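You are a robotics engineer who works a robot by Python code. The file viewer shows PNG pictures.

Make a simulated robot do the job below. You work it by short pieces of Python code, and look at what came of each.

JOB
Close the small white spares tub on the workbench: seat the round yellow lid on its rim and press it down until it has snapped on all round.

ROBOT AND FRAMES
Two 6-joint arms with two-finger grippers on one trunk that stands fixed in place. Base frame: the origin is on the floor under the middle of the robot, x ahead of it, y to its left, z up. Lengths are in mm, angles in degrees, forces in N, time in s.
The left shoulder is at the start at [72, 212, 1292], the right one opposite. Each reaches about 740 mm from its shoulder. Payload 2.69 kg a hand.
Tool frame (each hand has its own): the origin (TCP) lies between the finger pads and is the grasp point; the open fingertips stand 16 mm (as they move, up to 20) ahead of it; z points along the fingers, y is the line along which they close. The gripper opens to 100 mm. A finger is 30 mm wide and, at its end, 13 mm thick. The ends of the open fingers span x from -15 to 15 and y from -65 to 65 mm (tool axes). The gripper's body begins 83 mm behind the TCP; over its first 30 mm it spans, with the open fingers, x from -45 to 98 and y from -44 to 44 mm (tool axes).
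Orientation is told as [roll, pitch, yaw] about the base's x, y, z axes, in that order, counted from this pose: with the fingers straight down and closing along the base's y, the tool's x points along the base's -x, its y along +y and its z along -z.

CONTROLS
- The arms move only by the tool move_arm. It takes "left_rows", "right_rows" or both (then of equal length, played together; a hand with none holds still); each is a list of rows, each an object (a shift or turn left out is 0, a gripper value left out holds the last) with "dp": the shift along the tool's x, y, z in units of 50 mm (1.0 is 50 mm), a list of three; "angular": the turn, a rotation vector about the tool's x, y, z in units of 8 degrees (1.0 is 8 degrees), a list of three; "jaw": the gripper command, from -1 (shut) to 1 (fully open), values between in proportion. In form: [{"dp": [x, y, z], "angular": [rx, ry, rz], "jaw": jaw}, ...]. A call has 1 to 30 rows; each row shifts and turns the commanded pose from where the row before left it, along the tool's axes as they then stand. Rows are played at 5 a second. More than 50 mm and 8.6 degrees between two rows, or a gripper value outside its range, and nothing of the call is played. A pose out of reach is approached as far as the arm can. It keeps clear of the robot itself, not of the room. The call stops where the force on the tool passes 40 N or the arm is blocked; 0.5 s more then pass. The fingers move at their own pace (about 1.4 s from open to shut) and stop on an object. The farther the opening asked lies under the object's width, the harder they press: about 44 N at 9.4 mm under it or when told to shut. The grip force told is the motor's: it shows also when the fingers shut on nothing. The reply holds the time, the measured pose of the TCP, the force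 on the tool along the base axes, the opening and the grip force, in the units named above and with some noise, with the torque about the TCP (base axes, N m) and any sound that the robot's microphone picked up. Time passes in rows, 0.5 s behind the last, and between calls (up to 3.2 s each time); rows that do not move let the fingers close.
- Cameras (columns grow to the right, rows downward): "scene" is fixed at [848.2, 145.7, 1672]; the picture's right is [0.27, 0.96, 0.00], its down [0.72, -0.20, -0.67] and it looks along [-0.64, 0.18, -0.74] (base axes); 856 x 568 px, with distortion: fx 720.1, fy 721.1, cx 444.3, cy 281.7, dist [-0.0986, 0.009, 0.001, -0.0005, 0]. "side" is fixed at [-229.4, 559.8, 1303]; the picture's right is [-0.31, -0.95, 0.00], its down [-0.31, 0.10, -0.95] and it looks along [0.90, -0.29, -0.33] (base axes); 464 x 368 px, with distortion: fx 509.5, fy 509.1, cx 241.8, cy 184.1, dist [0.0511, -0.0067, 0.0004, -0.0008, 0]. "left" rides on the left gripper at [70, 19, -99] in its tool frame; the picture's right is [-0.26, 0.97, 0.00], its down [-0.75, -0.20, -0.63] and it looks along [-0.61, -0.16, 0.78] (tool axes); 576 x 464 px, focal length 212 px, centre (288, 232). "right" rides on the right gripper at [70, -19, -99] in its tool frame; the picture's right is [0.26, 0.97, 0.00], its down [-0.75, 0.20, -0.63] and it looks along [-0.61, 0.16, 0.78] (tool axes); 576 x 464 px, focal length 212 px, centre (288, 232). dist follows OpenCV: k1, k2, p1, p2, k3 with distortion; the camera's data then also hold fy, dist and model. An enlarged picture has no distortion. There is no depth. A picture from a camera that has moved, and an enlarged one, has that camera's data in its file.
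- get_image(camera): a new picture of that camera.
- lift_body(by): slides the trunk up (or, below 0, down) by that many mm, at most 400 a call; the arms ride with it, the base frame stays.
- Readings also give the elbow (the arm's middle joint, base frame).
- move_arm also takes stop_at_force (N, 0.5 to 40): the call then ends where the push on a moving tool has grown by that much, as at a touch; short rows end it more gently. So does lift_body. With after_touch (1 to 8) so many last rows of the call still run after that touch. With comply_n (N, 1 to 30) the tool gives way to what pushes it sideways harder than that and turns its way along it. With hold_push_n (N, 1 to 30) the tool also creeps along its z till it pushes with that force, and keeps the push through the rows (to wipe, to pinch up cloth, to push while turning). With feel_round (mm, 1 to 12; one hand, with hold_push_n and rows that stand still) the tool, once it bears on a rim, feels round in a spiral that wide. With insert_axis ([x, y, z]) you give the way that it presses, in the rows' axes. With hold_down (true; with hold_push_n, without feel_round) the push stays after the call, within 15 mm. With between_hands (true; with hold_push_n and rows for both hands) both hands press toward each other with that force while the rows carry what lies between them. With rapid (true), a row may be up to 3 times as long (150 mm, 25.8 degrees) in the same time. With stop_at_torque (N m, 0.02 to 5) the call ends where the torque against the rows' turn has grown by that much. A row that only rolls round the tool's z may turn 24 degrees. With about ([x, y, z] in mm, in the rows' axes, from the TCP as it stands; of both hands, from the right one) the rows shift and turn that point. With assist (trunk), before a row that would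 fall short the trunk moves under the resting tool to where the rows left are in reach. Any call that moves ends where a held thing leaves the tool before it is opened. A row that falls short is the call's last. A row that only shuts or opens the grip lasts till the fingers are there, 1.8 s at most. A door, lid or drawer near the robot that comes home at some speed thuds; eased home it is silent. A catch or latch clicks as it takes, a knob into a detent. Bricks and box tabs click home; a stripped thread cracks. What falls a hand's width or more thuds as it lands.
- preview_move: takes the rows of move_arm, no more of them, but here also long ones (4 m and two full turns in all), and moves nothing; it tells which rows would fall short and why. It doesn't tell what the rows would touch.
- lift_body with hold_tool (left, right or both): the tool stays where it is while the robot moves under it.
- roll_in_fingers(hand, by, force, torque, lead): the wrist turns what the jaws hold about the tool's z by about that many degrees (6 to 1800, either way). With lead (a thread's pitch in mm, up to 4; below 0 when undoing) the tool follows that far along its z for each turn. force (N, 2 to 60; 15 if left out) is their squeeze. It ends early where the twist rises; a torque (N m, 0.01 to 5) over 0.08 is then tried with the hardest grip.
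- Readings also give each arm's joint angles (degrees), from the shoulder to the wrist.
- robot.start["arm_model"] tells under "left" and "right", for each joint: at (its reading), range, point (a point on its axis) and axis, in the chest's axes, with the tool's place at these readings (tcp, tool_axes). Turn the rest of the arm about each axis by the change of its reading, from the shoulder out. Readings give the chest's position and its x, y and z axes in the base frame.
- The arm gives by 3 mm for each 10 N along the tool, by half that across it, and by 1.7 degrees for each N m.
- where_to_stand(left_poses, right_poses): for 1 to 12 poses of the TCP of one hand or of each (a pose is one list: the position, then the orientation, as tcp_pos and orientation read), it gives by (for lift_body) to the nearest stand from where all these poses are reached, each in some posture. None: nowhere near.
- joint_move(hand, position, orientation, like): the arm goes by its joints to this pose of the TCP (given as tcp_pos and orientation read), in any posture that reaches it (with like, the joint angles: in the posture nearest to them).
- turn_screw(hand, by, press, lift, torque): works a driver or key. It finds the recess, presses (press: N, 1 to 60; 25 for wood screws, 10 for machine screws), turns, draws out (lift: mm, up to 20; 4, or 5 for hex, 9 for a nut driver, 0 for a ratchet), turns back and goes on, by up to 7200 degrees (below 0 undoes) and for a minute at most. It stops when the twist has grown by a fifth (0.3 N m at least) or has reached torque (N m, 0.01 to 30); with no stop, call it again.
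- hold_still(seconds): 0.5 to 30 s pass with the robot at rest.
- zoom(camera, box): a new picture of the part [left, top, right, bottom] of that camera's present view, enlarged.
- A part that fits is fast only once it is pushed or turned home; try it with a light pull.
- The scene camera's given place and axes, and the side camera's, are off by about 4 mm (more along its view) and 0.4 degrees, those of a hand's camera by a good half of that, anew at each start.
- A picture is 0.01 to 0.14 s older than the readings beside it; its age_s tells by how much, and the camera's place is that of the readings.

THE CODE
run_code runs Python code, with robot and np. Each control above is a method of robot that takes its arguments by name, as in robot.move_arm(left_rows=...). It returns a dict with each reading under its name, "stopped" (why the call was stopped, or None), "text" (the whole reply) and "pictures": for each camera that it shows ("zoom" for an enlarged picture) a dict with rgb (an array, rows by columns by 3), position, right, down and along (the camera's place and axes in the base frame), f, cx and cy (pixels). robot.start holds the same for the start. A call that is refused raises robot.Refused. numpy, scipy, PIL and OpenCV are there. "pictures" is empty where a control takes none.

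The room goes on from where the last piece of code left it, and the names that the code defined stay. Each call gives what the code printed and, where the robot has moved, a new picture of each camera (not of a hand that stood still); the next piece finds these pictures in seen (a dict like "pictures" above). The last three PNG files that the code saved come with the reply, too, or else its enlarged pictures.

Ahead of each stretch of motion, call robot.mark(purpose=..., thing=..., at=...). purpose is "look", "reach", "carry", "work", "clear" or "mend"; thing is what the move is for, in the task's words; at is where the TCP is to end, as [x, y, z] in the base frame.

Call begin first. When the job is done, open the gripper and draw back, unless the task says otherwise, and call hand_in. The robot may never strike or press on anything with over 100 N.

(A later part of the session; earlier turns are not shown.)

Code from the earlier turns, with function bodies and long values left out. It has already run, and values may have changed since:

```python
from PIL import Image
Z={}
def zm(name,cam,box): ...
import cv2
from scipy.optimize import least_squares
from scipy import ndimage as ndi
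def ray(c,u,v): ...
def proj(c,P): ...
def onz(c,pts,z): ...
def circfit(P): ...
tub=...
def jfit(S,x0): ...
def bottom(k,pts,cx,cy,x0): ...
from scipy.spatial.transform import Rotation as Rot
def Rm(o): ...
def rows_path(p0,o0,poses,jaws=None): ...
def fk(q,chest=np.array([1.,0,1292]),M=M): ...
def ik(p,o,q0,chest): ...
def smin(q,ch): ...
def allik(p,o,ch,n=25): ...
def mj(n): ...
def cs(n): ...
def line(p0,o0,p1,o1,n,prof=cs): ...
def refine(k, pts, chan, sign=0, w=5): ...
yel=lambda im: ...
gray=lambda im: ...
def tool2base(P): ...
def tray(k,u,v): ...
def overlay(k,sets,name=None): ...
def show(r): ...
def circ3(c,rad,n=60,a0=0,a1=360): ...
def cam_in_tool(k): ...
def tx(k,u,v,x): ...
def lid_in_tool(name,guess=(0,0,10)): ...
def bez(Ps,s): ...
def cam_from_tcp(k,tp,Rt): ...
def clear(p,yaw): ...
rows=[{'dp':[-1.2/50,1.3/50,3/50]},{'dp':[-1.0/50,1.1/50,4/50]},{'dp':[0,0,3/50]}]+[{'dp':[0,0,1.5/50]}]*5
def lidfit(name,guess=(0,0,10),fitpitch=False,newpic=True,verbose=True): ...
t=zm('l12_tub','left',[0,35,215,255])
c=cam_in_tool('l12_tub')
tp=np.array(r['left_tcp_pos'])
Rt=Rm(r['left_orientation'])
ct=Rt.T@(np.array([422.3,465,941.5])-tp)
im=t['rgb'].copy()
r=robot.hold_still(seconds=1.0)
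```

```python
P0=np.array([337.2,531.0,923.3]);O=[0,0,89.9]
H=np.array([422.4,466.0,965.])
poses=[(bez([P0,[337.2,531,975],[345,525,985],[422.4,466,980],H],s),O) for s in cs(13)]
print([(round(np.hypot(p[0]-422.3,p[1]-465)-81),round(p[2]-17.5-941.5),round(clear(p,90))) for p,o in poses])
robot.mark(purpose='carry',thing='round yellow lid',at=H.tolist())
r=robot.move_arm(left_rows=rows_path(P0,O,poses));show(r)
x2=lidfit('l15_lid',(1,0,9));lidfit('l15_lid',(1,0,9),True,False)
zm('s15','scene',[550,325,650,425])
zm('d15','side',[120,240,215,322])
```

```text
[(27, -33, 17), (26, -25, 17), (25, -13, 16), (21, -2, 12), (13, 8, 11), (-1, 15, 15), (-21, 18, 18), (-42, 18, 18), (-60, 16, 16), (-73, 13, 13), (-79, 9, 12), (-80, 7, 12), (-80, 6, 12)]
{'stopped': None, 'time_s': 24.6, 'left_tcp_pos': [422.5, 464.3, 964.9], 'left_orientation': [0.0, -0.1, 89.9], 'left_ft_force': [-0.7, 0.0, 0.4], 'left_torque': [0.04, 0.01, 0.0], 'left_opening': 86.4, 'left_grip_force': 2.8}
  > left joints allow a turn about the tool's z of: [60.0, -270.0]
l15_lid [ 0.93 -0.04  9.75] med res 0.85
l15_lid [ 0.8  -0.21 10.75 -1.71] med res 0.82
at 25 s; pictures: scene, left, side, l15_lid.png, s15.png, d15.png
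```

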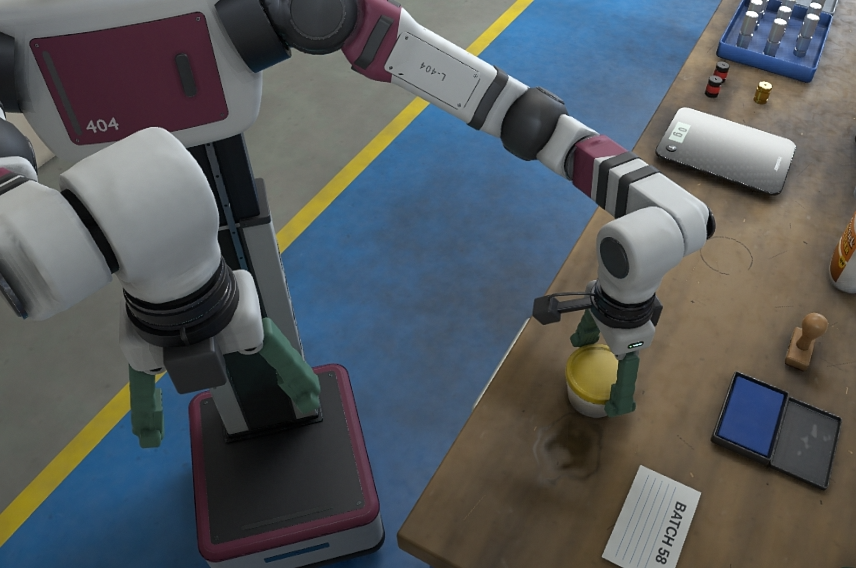

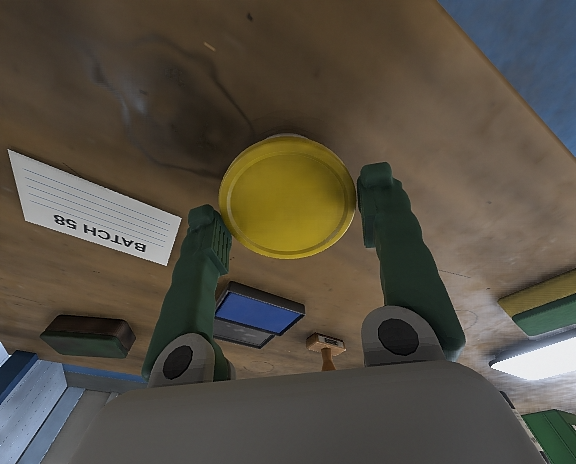

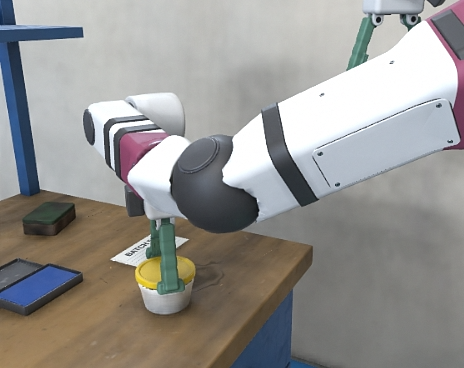

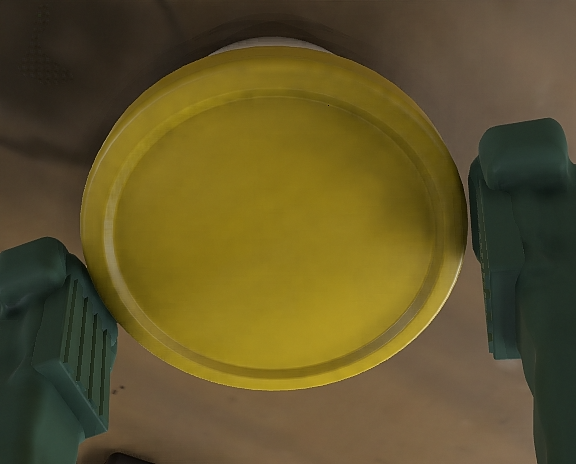

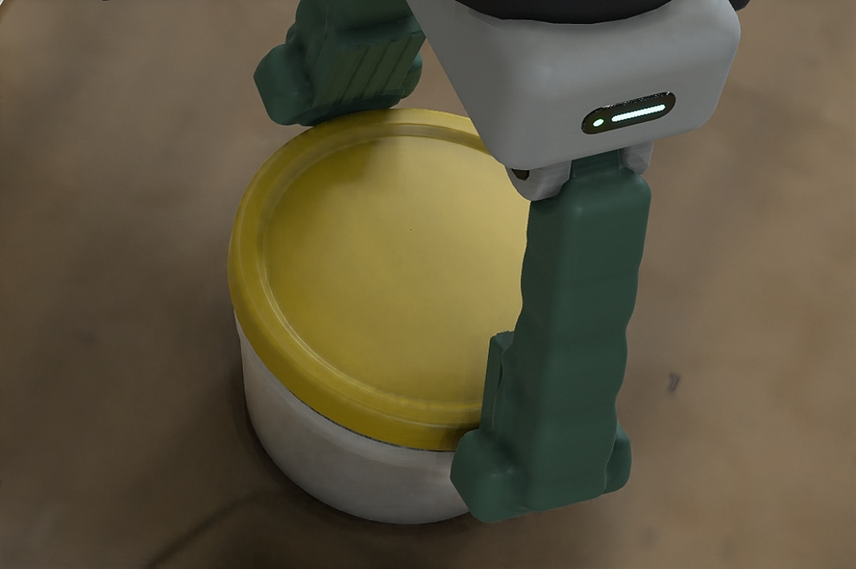

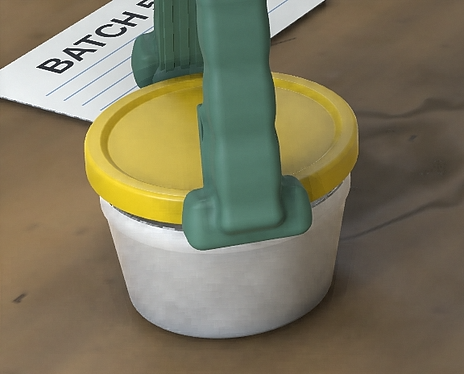

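```python
def silpts(c,x,ang,parts=((41.2,0),(41.6,-7.6))):
    t=np.radians(np.arange(0,360,1.))
    Rp=Rot.from_euler('xy',x[3:5] if len(x)>3 else [0,0],degrees=True).as_matrix()
    P=np.vstack([np.c_[rr*np.cos(t),rr*np.sin(t),np.full(len(t),zz)] for rr,zz in parts])@Rp.T+x[:3]
    U=proj(c,P);n=np.c_[np.cos(ang),np.sin(ang)];S=U@n.T;i=S.argmax(0);return U[i],S.max(0),n
def fit_fixed(views,x0,ws=(16,6,4),draw=True):
    x=np.array(x0,float)
    for w in ws:
        obs={}
        for k,ang in views.items():
            im=Z[k]['rgb'].astype(float);g=ndi.gaussian_filter(((im[...,0]+im[...,1])/2-im[...,2])/(im.mean(2)+15),0.8)
            U,S,n=silpts(Z[k],x,np.radians(ang));s=np.arange(-w,w+.01,.2);o=[]
            for u,nn,ss in zip(U,n,S):
                v=ndi.map_coordinates(g,[u[1]+s*nn[1],u[0]+s*nn[0]],order=1);o.append(ss+s[np.argmin(np.gradient(v))])
            obs[k]=np.array(o)
        def res(x): return np.concatenate([(silpts(Z[k],x,np.radians(a))[1]-obs[k])*np.linalg.norm(x[:3]-Z[k]['position'])/Z[k]['f'] for k,a in views.items()])
        f=least_squares(res,x,loss='soft_l1',f_scale=0.1);x=f.x
    print(np.round(x,2),'med res mm %.2f'%np.median(np.abs(f.fun)))
    if draw:
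        for k,a in views.items():
            im=Z[k]['rgb'].copy()
            for u,v in silpts(Z[k],x,np.radians(a))[0]: cv2.circle(im,(int(u*8),int(v*8)),10,(255,0,0),-1,cv2.LINE_AA,3)
            Image.fromarray(im).save(k+'_ov.png')
    return x
# reference: the lid on the bench in the first pictures
A=np.arange(0,360,4.)
fit_fixed({'s_lid':A,'d_lid':np.r_[np.arange(110,360,4.),np.arange(0,65,4.)]},[320.5,536,908.3,0,0],draw=False)
views={'s15':np.r_[np.arange(92,245,4.),np.arange(270,285,4.)],'d15':np.r_[np.arange(100,250,4.),np.arange(285,360,4.),np.arange(0,55,4.)]}
fit_fixed(views,[418.3,460.8,955]);x=fit_fixed(views,[418.3,460.8,955,0,0])
for k in ('s_tub','d_tub'):
    pp=refine(k,tub[k],lambda im:im[...,2],w=2)
    print(k,[np.round(circfit(onz(Z[k],pp,z)),2) for z in (940,941,942)])
```

```text
[320.15 536.47 906.63  -1.17   1.74] med res mm 0.37
[417.39 462.09 953.59] med res mm 0.36
[417.25 462.33 953.21   0.93   0.54] med res mm 0.36
s_tub [array([417.41, 462.31,  38.76,   0.15]), array([418.  , 461.88,  38.71,   0.15]), array([418.59, 461.45,  38.66,   0.15])]
d_tub [array([420.15, 461.63,  38.98,   0.11]), array([418.36, 461.9 ,  38.88,   0.11]), array([416.57, 462.17,  38.77,   0.11])]
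at 25 s; pictures: s15_ov.png, d15_ov.png
```

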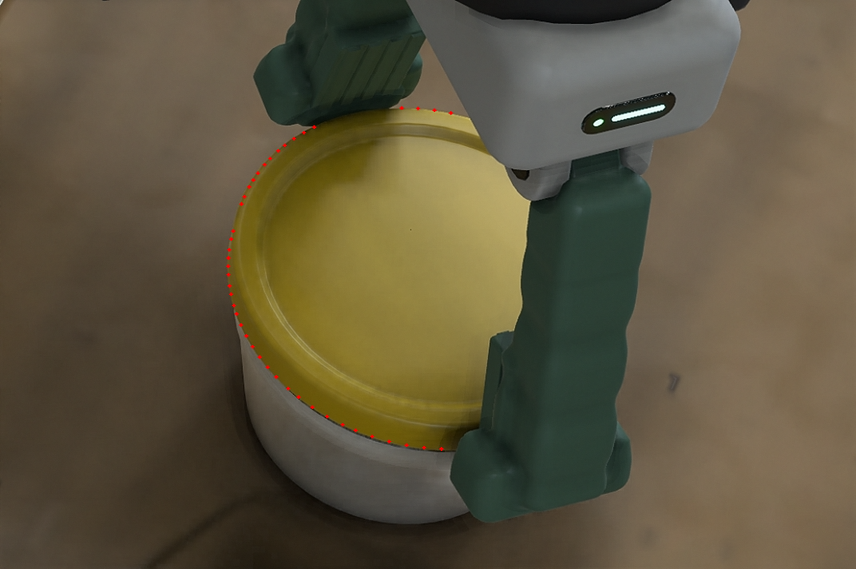

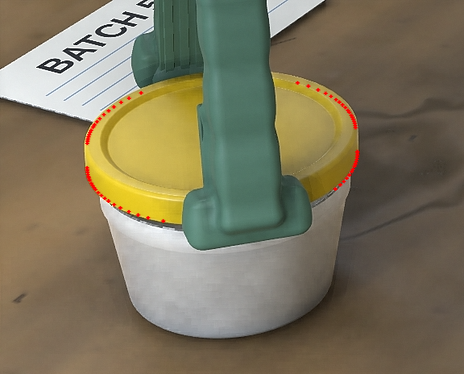

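```python
def edges(k,x,ang,parts,w=5):
    im=Z[k]['rgb'].astype(float);g=ndi.gaussian_filter(((im[...,0]+im[...,1])/2-im[...,2])/(im.mean(2)+15),0.8)
    U,S,n=silpts(Z[k],x,np.radians(ang),parts);s=np.arange(-w,w+.01,.2)
    return np.array([ss+s[np.argmin(np.gradient(ndi.map_coordinates(g,[u[1]+s*nn[1],u[0]+s*nn[0]],order=1)))] for u,nn,ss in zip(U,n,S)])
ref={'s_lid':A,'d_lid':np.r_[np.arange(110,360,4.),np.arange(0,65,4.)]}
P=((41.2,0),(41.6,-7.6))
ob={k:edges(k,np.array([320.3,536.2,908]),a,P,8) for k,a in ref.items()}
def res(v):
    out=[]
    for i,(k,a) in enumerate(ref.items()):
        x=np.array([v[2*i],v[2*i+1],908.3])
        out.append((silpts(Z[k],x,np.radians(a),((v[4],0),(v[5],-v[6])))[1]-ob[k])*np.linalg.norm(x-Z[k]['position'])/Z[k]['f'])
    return np.concatenate(out)
f=least_squares(res,[320.6,535.5,320.6,536.4,41.3,41.6,8],loss='soft_l1',f_scale=.1);print(f.x.round(2),np.median(np.abs(f.fun)))
PARTS=((f.x[4],0),(f.x[5],-f.x[6]))
def fit2(views,x0,parts=None,ws=(10,5)):
    parts=parts or PARTS;x=np.array(x0,float)
    for w in ws:
        ob={k:edges(k,x,a,parts,w) for k,a in views.items()}
        f=least_squares(lambda x:np.concatenate([(silpts(Z[k],x,np.radians(a),parts)[1]-ob[k])*np.linalg.norm(x[:3]-Z[k]['position'])/Z[k]['f'] for k,a in views.items()]),x,loss='soft_l1',f_scale=.1);x=f.x
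    print(x.round(2),'med %.2f'%np.median(np.abs(f.fun)));return x
fit2(views,[417.4,462,954]);fit2(views,[417.4,462,954,0,0])
# hand camera: the tub's foot shows as a sliver beyond the lid
c=cam_in_tool('l15_lid');foot=refine('l15_lid',[(213,53),(228,45),(248,39),(272,37),(296,39),(316,45),(331,52)],lambda im:im[...,2],w=2)
F=onz(c,foot,64.2);f=least_squares(lambda v:np.hypot(F[:,0]-v[0],F[:,1]-v[1])-32.0,[0,0]);print('tub foot in tool',f.x.round(2))
```

```text
[320.98 535.35 320.31 537.05  41.7   41.75   8.55] 0.0980180671048824
[417.86 462.31 954.06] med 0.16
[417.89 462.27 954.09  -0.17  -0.11] med 0.12
tub foot in tool [ 0.09 -0.64]
at 25 s; pictures: none, as the robot has not moved
```

```python
robot.mark(purpose='carry',thing='round yellow lid',at=[422.6,464.3,956])
rows=[{'dp':[0.2/50,-0.3/50,2/50]},{'dp':[0,0,2/50]}]+[{'dp':[0,0,1.5/50]}]*5
r=robot.move_arm(left_rows=rows,stop_at_force=2.0);show(r)
x2=lidfit('l16_lid',(1,0,8));lidfit('l16_lid',(1,0,8),True,False)
zm('s16','scene',[550,325,650,425])
zm('d16','side',[120,240,215,322])
zl=954+r['left_tcp_pos'][2]-964.9+(9.75-x2[2])
v16={'s16':views['s15'],'d16':views['d15']}
fit2(v16,[418,462,zl]);fit2(v16,[418,462,zl,0,0])
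```

```text
{'stopped': "stopped in row 7 (left hand): the force on the tool changed by as much as was asked; the commanded pose now lies on the row's line, as far along as the tool got", 'time_s': 26.8, 'left_tcp_pos': [422.6, 465.1, 955.4], 'left_orientation': [0.0, -0.1, 89.9], 'left_ft_force': [-0.2, -0.5, 1.3], 'left_torque': [-0.02, -0.02, 0.0], 'left_opening': 86.4, 'left_grip_force': 3.2}
  > left joints allow a turn about the tool's z of: [60.0, -270.0]
  > stopped in row 7 (left hand): the force on the tool changed by as much as was asked; the commanded pose now lies on the row's line, as far along as the tool got
l16_lid [1.19 0.07 9.54] med res 0.62
l16_lid [ 0.98 -0.16 10.68 -2.08] med res 0.82
[418.52 462.53 944.31] med 0.19
[418.39 462.52 944.22   0.33  -0.22] med 0.18
at 27 s; pictures: scene, left, side, l16_lid.png, s16.png, d16.png
```

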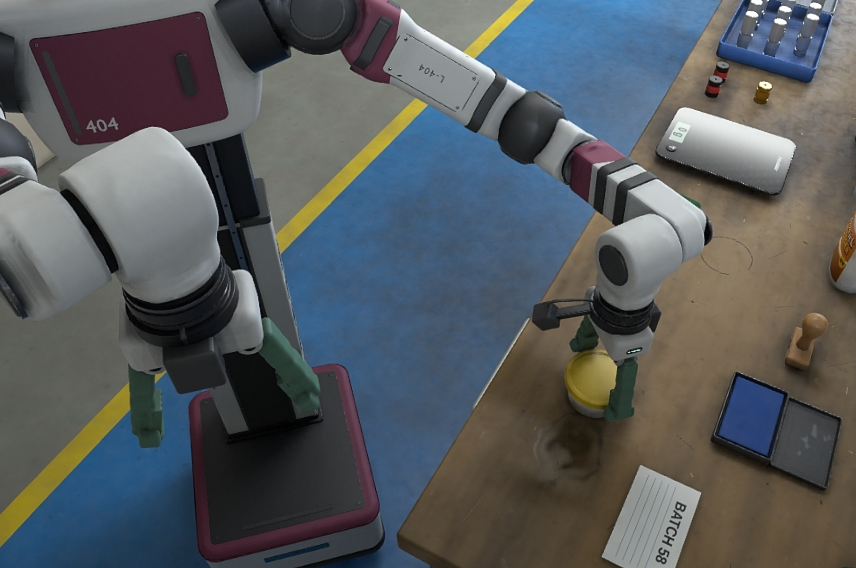

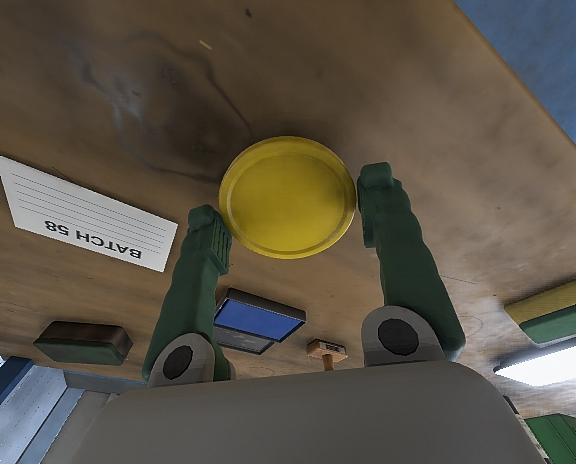

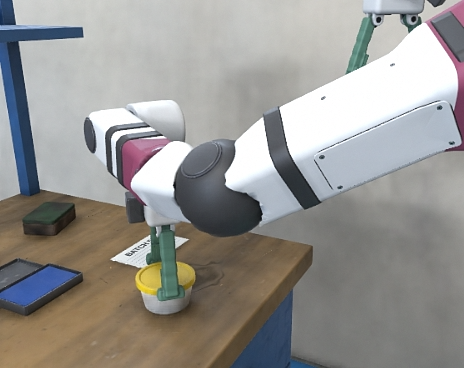

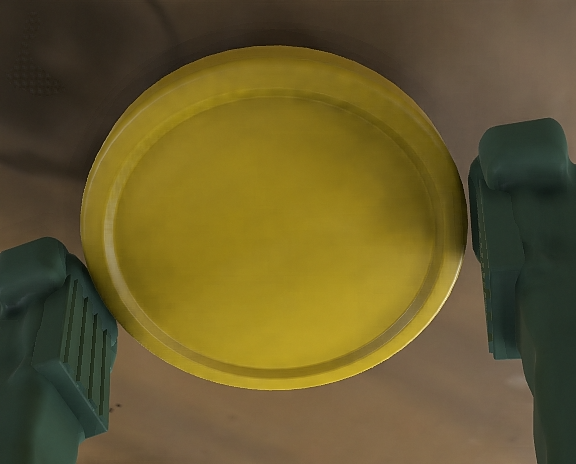

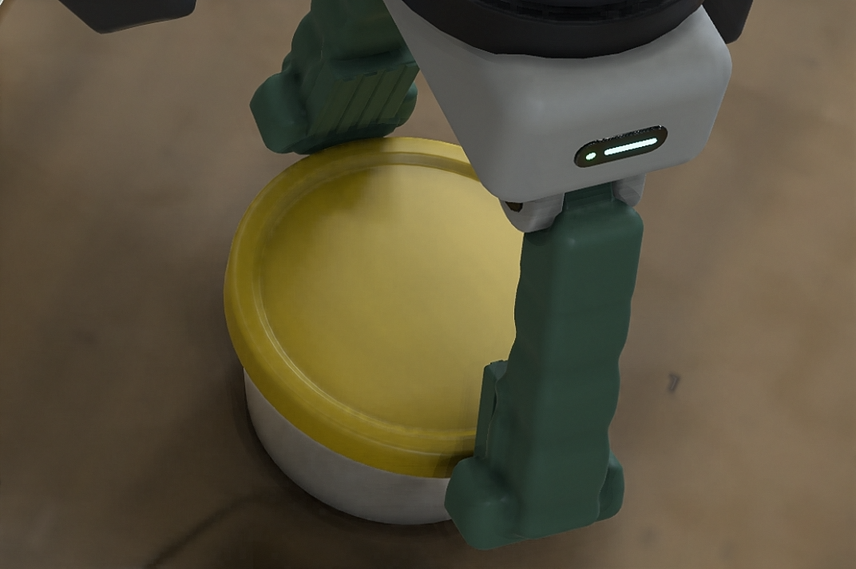

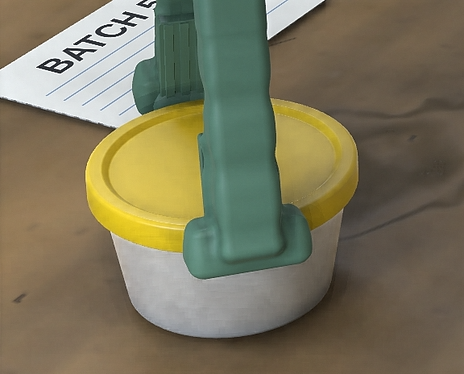

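```python
robot.mark(purpose='reach',thing='round yellow lid on the spares tub',at=[422.4,464.0,969])
rows=[{'jaw':0.88},{'dp':[0,0,-7/50]},{'dp':[1.0/50,0.2/50,-7/50]},{'jaw':0.28}]
r=robot.move_arm(left_rows=rows);show(r)
zm('l17_lid','left',[190,120,395,285])
zm('s17','scene',[550,325,650,425])
zm('d17','side',[120,240,215,322])
v17={'s17':np.r_[np.arange(92,240,4.)],'d17':np.r_[np.arange(60,245,4.),np.arange(295,360,4.),np.arange(0,60,4.)]}
fit2(v17,[418.4,462.5,944.3]);fit2(v17,[418.4,462.5,944.3,0,0])
```

```text
{'stopped': None, 'time_s': 29.1, 'left_tcp_pos': [421.7, 465.3, 968.8], 'left_orientation': [0.0, 0.0, 89.9], 'left_ft_force': [-0.1, -0.2, 0.7], 'left_torque': [-0.01, 0.0, 0.02], 'left_opening': 63.6, 'left_grip_force': 0.1}
  > left joints allow a turn about the tool's z of: [60.0, -270.0]
  > heard: snap
[418.33 462.51 944.32] med 0.13
[418.34 462.52 944.31  -0.06   0.03] med 0.13
at 29 s; pictures: scene, left, side, l17_lid.png, s17.png, d17.png
```

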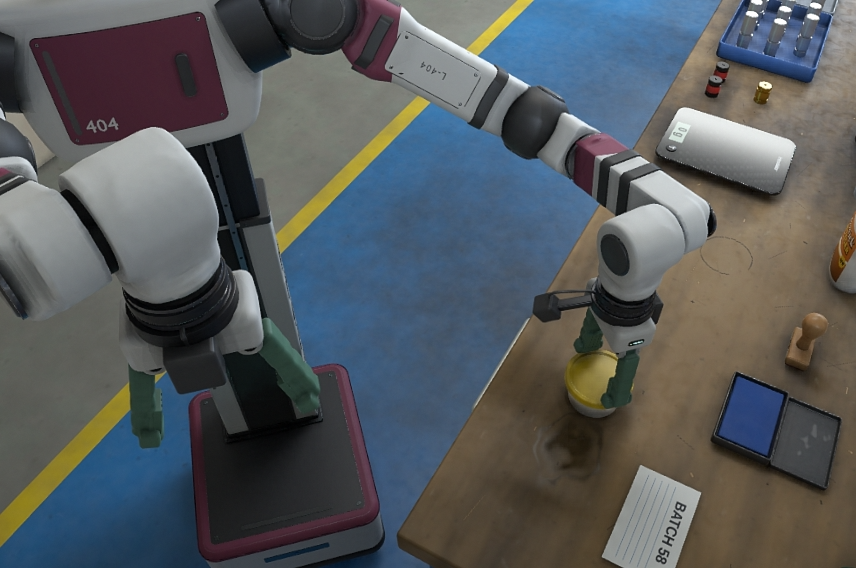

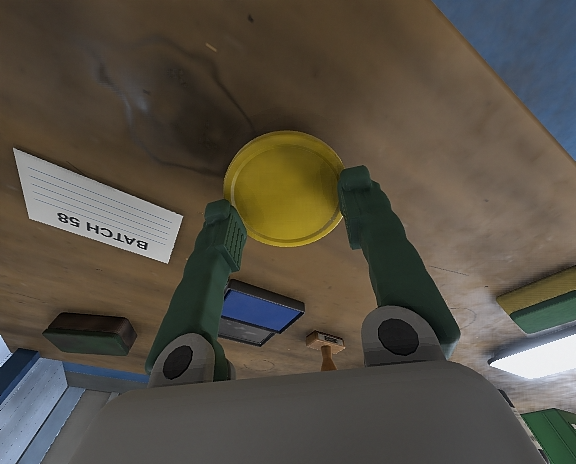

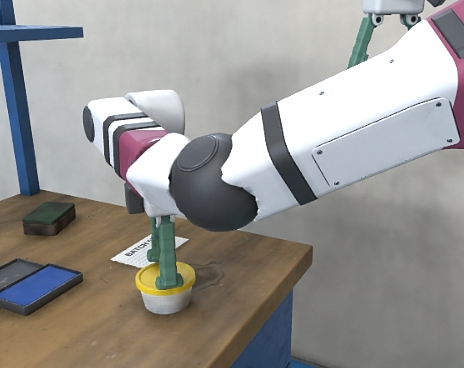

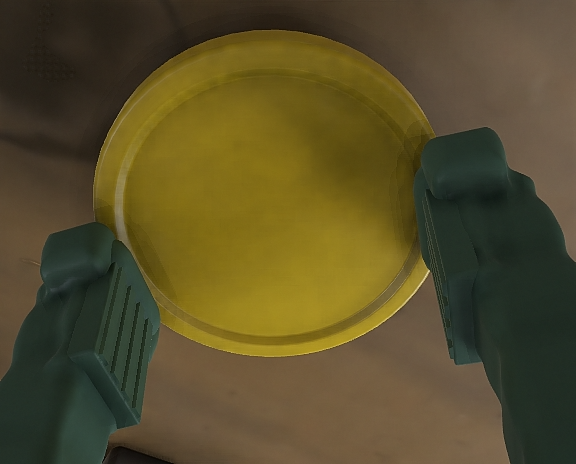

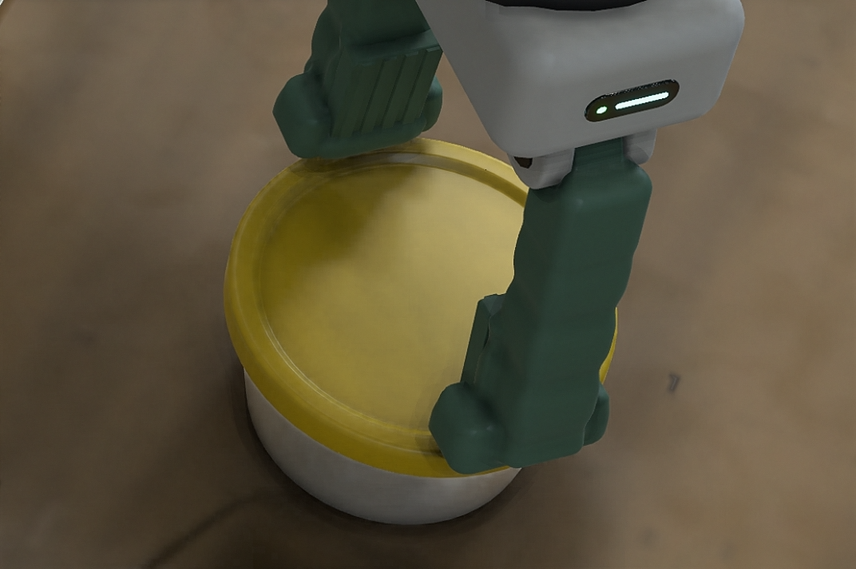

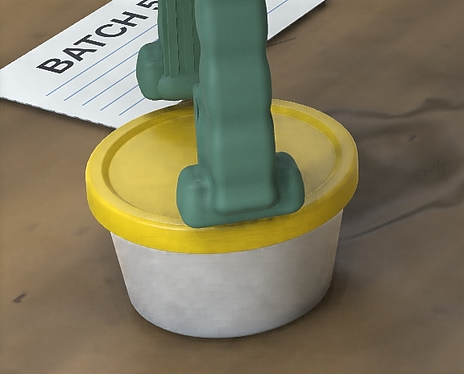

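```python
robot.mark(purpose='work',thing='round yellow lid on the spares tub',at=[422.4,465,963])
rows=[{'dp':[0,-1.0/50,2/50]}]+[{'dp':[0,0,0]}]*9
r=robot.move_arm(left_rows=rows,hold_push_n=30);show(r);print(r.get('left_mean force'))
zm('l18_lid','left',[190,120,395,285])
zm('s18','scene',[550,325,650,425])
zm('d18','side',[120,240,215,322])
v18={'s18':np.r_[np.arange(100,235,4.)],'d18':np.r_[np.arange(50,75,4.),np.arange(105,245,4.),np.arange(295,360,4.),np.arange(0,50,4.)]}
fit2(v18,[418.4,462.5,943.3]);fit2(v18,[418.4,462.5,943.3,0,0])
```

```text
{'stopped': None, 'time_s': 31.5, 'left_tcp_pos': [422.1, 464.4, 964.7], 'left_orientation': [-0.5, -0.6, 89.8], 'left_ft_force': [1.7, 4.5, 30.5], 'left_torque': [0.04, 0.14, 0.01], 'left_opening': 63.6, 'left_grip_force': 0.5}
  > left joints allow a turn about the tool's z of: [60.0, -270.0]
[0.61, 3.78, 26.7]
[417.98 461.82 943.98] med 0.19
[418.02 461.76 944.06   0.14  -0.5 ] med 0.17
at 31 s; pictures: scene, right, left, side, l18_lid.png, s18.png, d18.png
```

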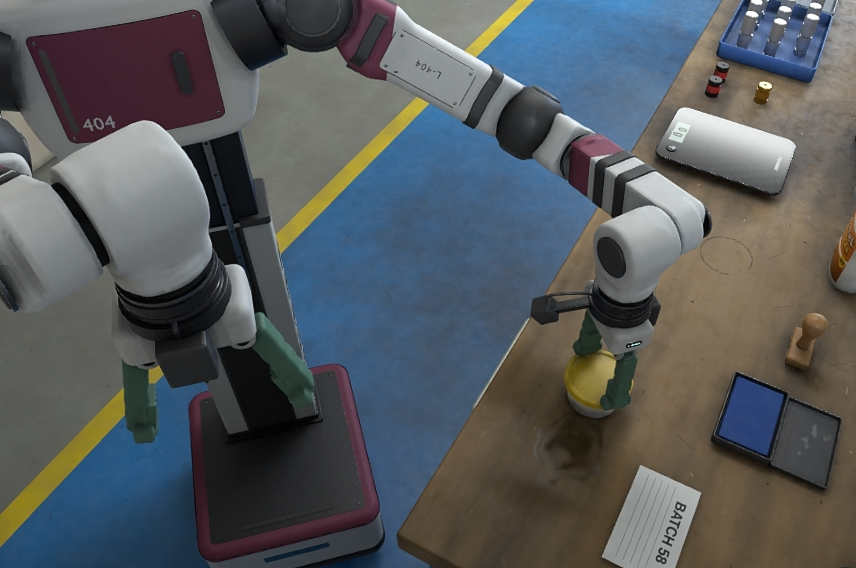

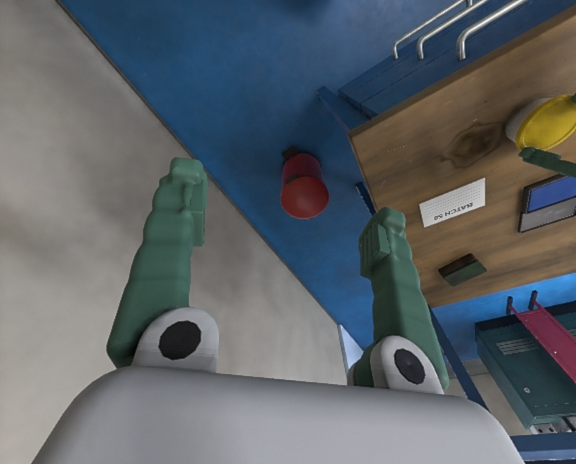

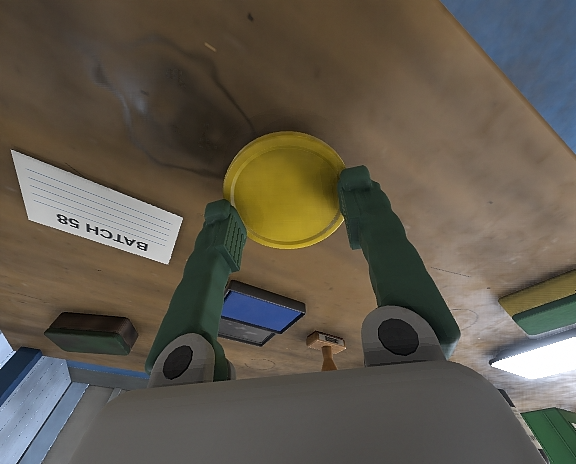

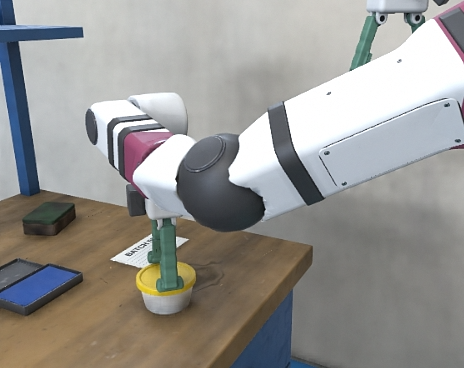

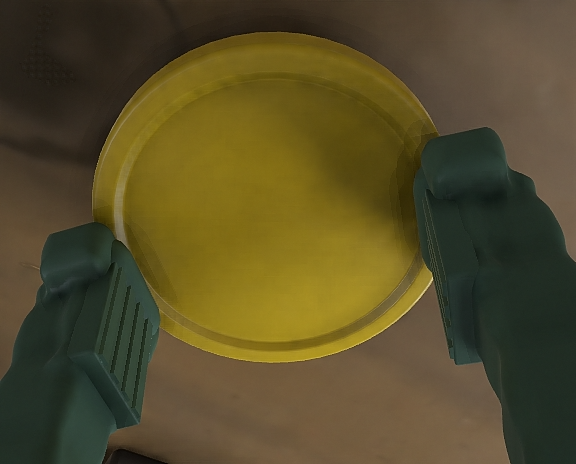

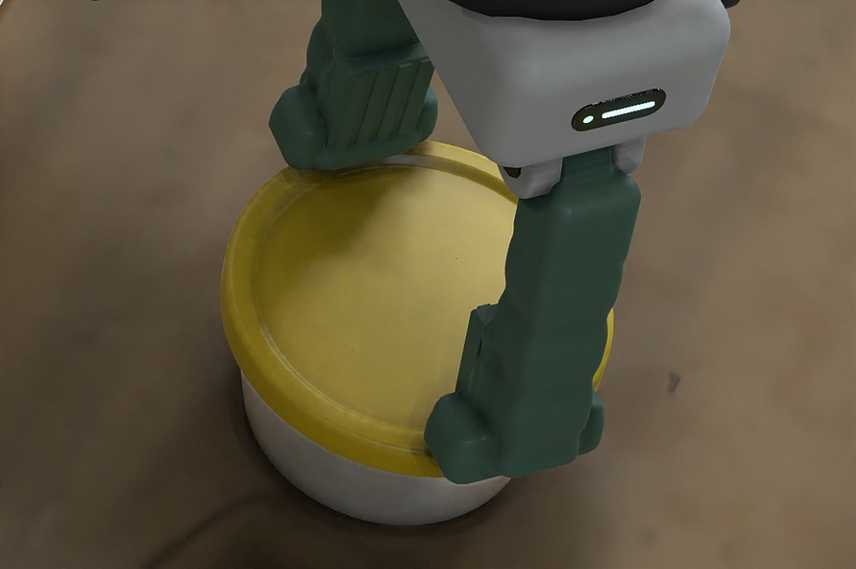

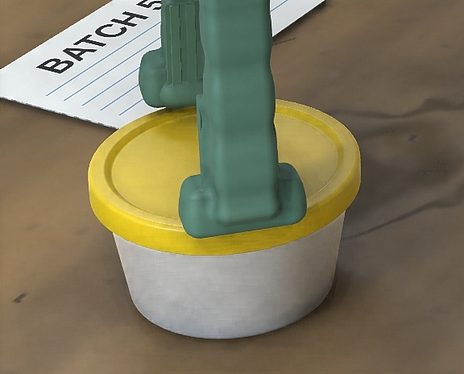

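```python
r=robot.hold_still(seconds=0.5);show(r);print(r.get('left_mean force'))
# collar height of the tub, from the first side picture
c=Z['d_tub']
def zr(k,pts,cx,cy,x0):
    f=least_squares(lambda x:np.hypot(*(onz(Z[k],pts,x[0])[:,:2]-[cx,cy]).T)-x[1],x0);return f.x.round(2),np.std(f.fun).round(2)
print('collar foot',zr('d_tub',[(84,180),(105,207),(150,225),(210,233),(270,229),(330,211),(375,183),(394,150)],418.36,461.9,[934,39]))
print('recess top',zr('s_lid',[(400,110),(320,118),(255,158),(224,215),(232,290),(290,375),(380,425),(470,436),(560,418),(620,365),(640,295),(610,210),(540,147),(470,118)],320.98,535.35,[908,37]))
print('recess floor',zr('s_lid',[(400,125),(320,133),(262,170),(233,225),(240,290),(470,431),(560,411),(612,360),(627,295),(598,220),(535,161),(470,134)],320.98,535.35,[906,35]))
im=Image.fromarray(Z['d_tub']['rgb']).crop((60,100,260,260)).resize((800,640),Image.LANCZOS);im.save('collar.png')
zm('d19','side',[130,265,165,300])
zm('r19','right',[495,85,576,160])
```

```text
{'stopped': None, 'time_s': 32.0, 'left_tcp_pos': [422.1, 464.2, 964.7], 'left_orientation': [-0.4, -0.6, 89.8], 'left_ft_force': [0.1, 4.4, 30.3], 'left_torque': [0.0, 0.17, 0.02], 'left_opening': 63.6, 'left_grip_force': 0.3}
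[1.27, 4.13, 30.66]
collar foot (array([933.7 ,  38.61]), np.float64(0.17))
recess top (array([908.86,  37.18]), np.float64(0.43))
recess floor (array([907.27,  35.08]), np.float64(0.43))
at 32 s; pictures: scene, side, collar.png, d19.png, r19.png
```

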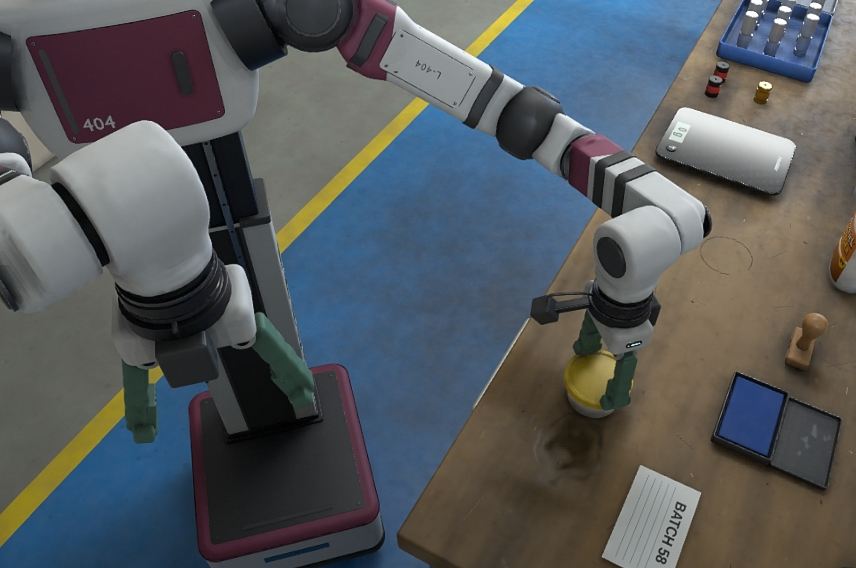

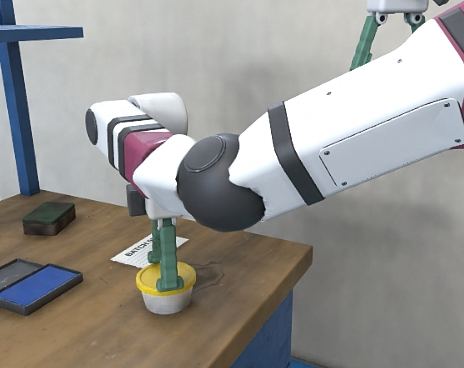

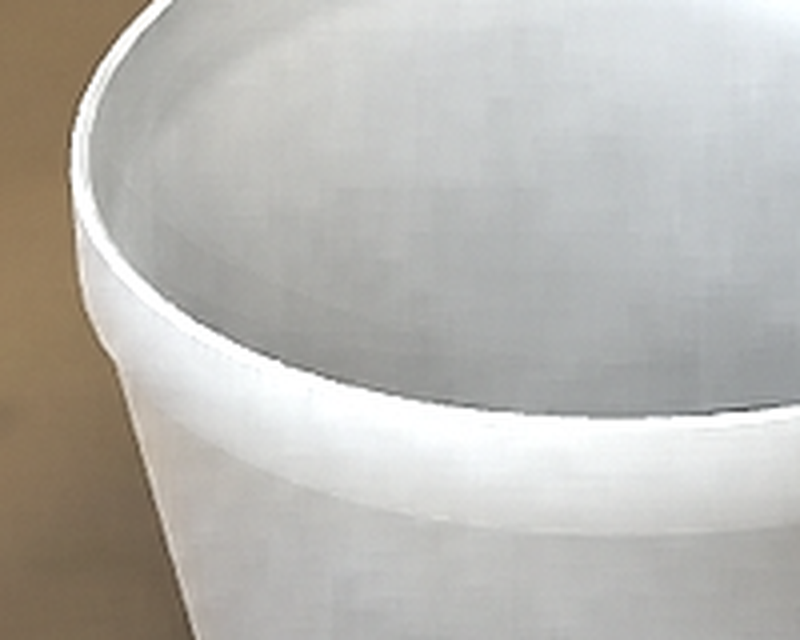

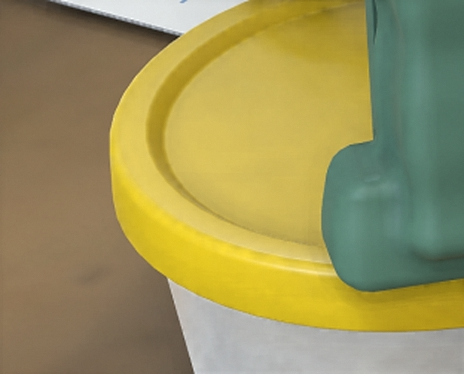

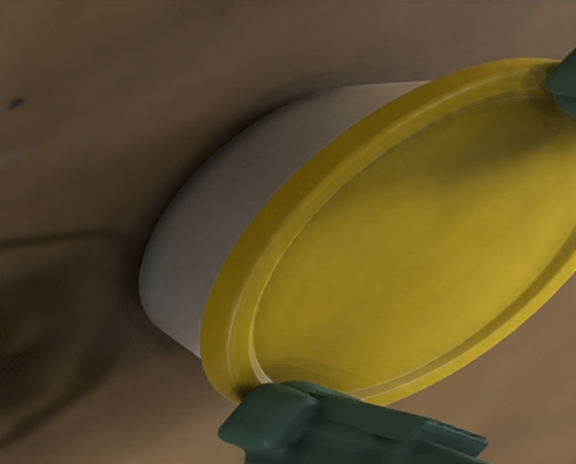

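```python
robot.mark(purpose='work',thing='round yellow lid on the spares tub',at=[422.2,464.4,963])
r=robot.move_arm(left_rows=[{'dp':[0,0,1.0/50]}]*3+[{'dp':[0,0,0]}]*2);show(r);print(r.get('left_mean force'))
def check(tag,z=943.8,vs=None):
    zm('s'+tag,'scene',[550,325,650,425]);zm('d'+tag,'side',[120,240,215,322])
    vs=vs or (v18['s18'],v18['d18'])
    v={'s'+tag:vs[0],'d'+tag:vs[1]}
    fit2(v,[418.1,462,z]);return fit2(v,[418.1,462,z,0,0])
check('20')
```

```text
{'stopped': None, 'time_s': 33.0, 'left_tcp_pos': [422.1, 463.9, 964.6], 'left_orientation': [-0.4, -0.6, 89.8], 'left_ft_force': [-1.0, 4.7, 36.4], 'left_torque': [0.01, 0.25, 0.04], 'left_opening': 63.6, 'left_grip_force': 0.2}
  > left joints allow a turn about the tool's z of: [60.0, -270.0]
[-0.51, 3.86, 36.03]
[417.94 461.36 943.94] med 0.17
[417.91 461.42 943.96   0.33  -0.17] med 0.21
at 33 s; pictures: scene, side, s20.png, d20.png
```

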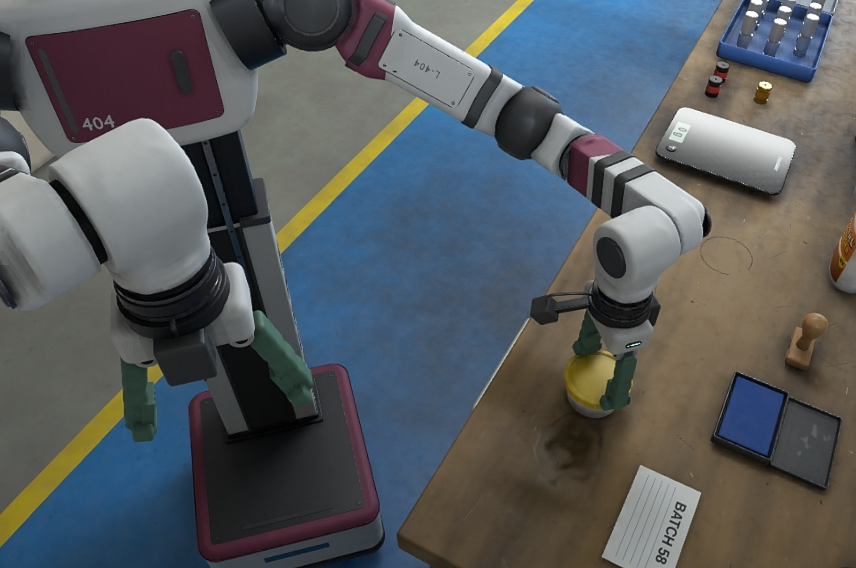

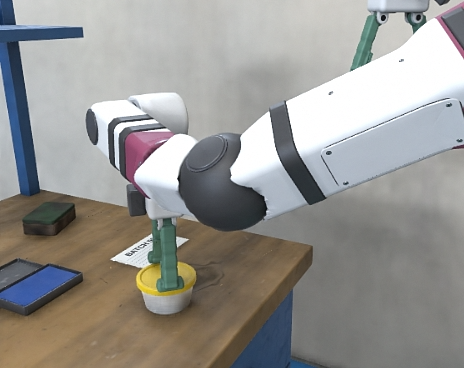

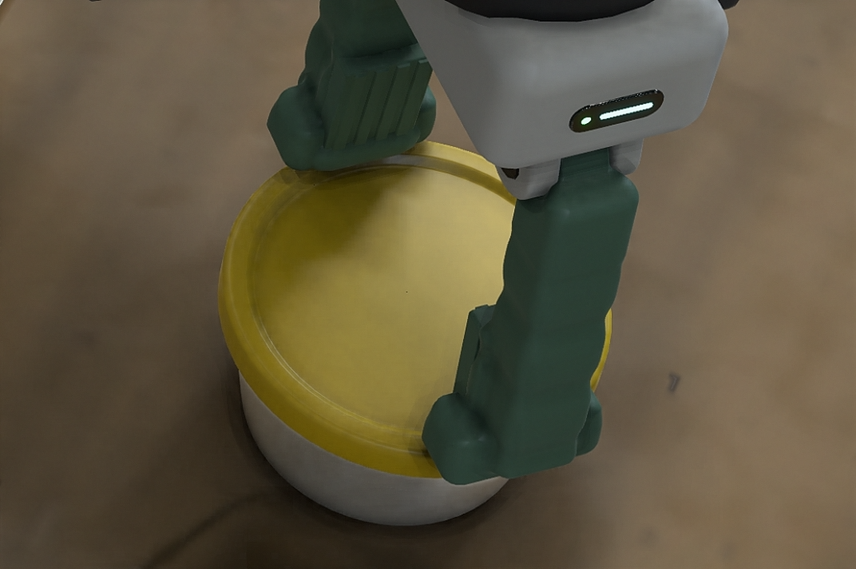

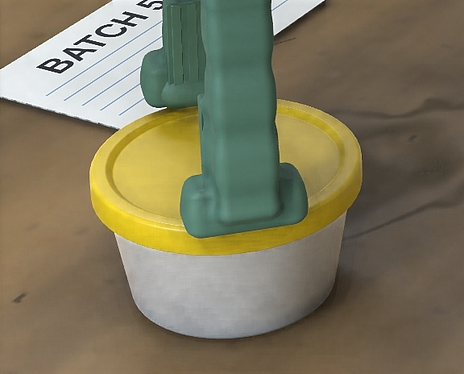

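```python
robot.mark(purpose='work',thing='round yellow lid on the spares tub',at=[422.2,464.2,964.6])
rows=[{'dp':[0,0,-1/50],'angular':[0.7/8,0,0]}]*3+[{'dp':[0,0,0]}]
r=robot.move_arm(left_rows=rows,hold_push_n=30,about=[0,0,19]);show(r)
check('21')
rows=[{'angular':[-1.2/8,0,0]}]*4+[{'dp':[0,0,0]}]
r=robot.move_arm(left_rows=rows,hold_push_n=30,about=[0,0,19]);show(r)
check('22')
```

```text
{'stopped': None, 'time_s': 34.0, 'left_tcp_pos': [421.5, 462.3, 966.0], 'left_orientation': [-1.5, -0.7, 89.8], 'left_ft_force': [-0.2, 3.7, 29.3], 'left_torque': [0.03, 0.65, -0.01], 'left_opening': 63.6, 'left_grip_force': 0.2}
  > left joints allow a turn about the tool's z of: [60.0, -270.0]
[417.12 461.1  944.13] med 0.24
[417.24 461.03 944.46   0.8   -1.2 ] med 0.17
{'stopped': None, 'time_s': 35.3, 'left_tcp_pos': [424.3, 463.0, 964.8], 'left_orientation': [1.0, -0.4, 89.7], 'left_ft_force': [-1.2, 1.5, 30.1], 'left_torque': [-0.04, -0.55, 0.05], 'left_opening': 63.6, 'left_grip_force': 0.1}
  > left joints allow a turn about the tool's z of: [60.0, -270.0]
[418.89 460.78 944.2 ] med 0.27
[418.72 460.89 944.16   0.29   1.24] med 0.19
at 35 s; pictures: scene, side, d21.png, s22.png, d22.png
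```

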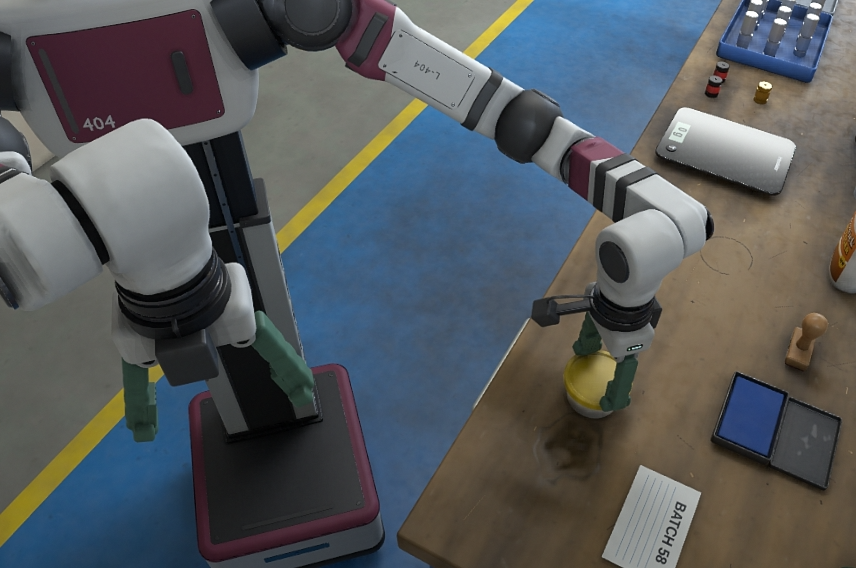

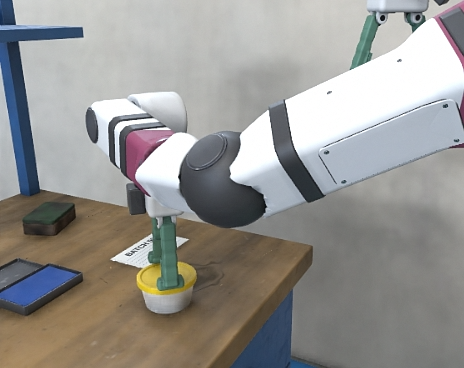

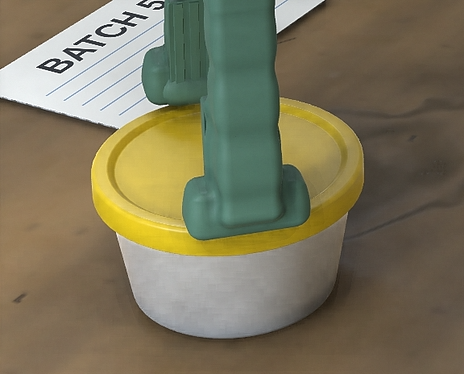

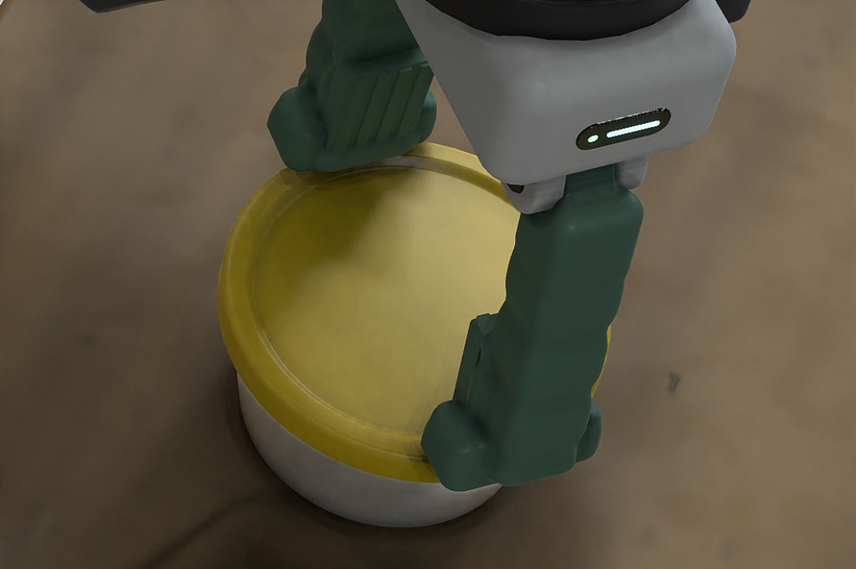

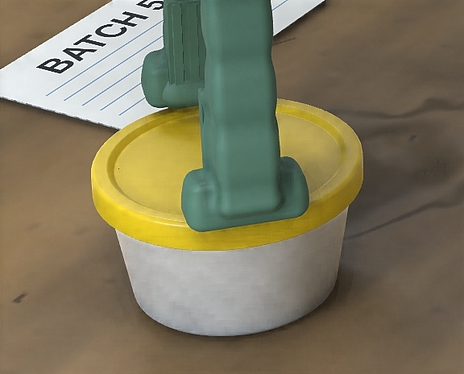

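```python
robot.mark(purpose='reach',thing='round yellow lid on the spares tub',at=[422.3,463.5,969])
rows=[{'dp':[0,0,-4/50],'angular':[1.4/8,0,0]},{'dp':[0,0,-7/50],'angular':[1.3/8,0,0]},{'dp':[0,0,-7/50]},{'dp':[0,0,-2/50]},{'jaw':0.90}]
r=robot.move_arm(left_rows=rows,about=[0,0,19]);show(r)
x=lidfit('l23_lid',(0,0,r['left_tcp_pos'][2]-945.5))
check('23',vs=(np.arange(92,240,4.),np.r_[np.arange(60,245,4.),np.arange(295,360,4.),np.arange(0,60,4.)]))
```

```text
{'stopped': None, 'time_s': 36.9, 'left_tcp_pos': [423.7, 463.1, 968.2], 'left_orientation': [0.1, 0.0, 89.8], 'left_ft_force': [-0.8, 0.2, -0.4], 'left_torque': [0.01, 0.0, -0.02], 'left_opening': 94.4, 'left_grip_force': 0.0}
  > left joints allow a turn about the tool's z of: [60.0, -270.0]
l23_lid [ 1.75  0.17 22.41] med res 0.71
[419.28 461.49 944.34] med 0.19
[419.11 461.56 944.24   0.37   0.32] med 0.18
at 37 s; pictures: scene, right, left, side, l23_lid.png, s23.png, d23.png
```

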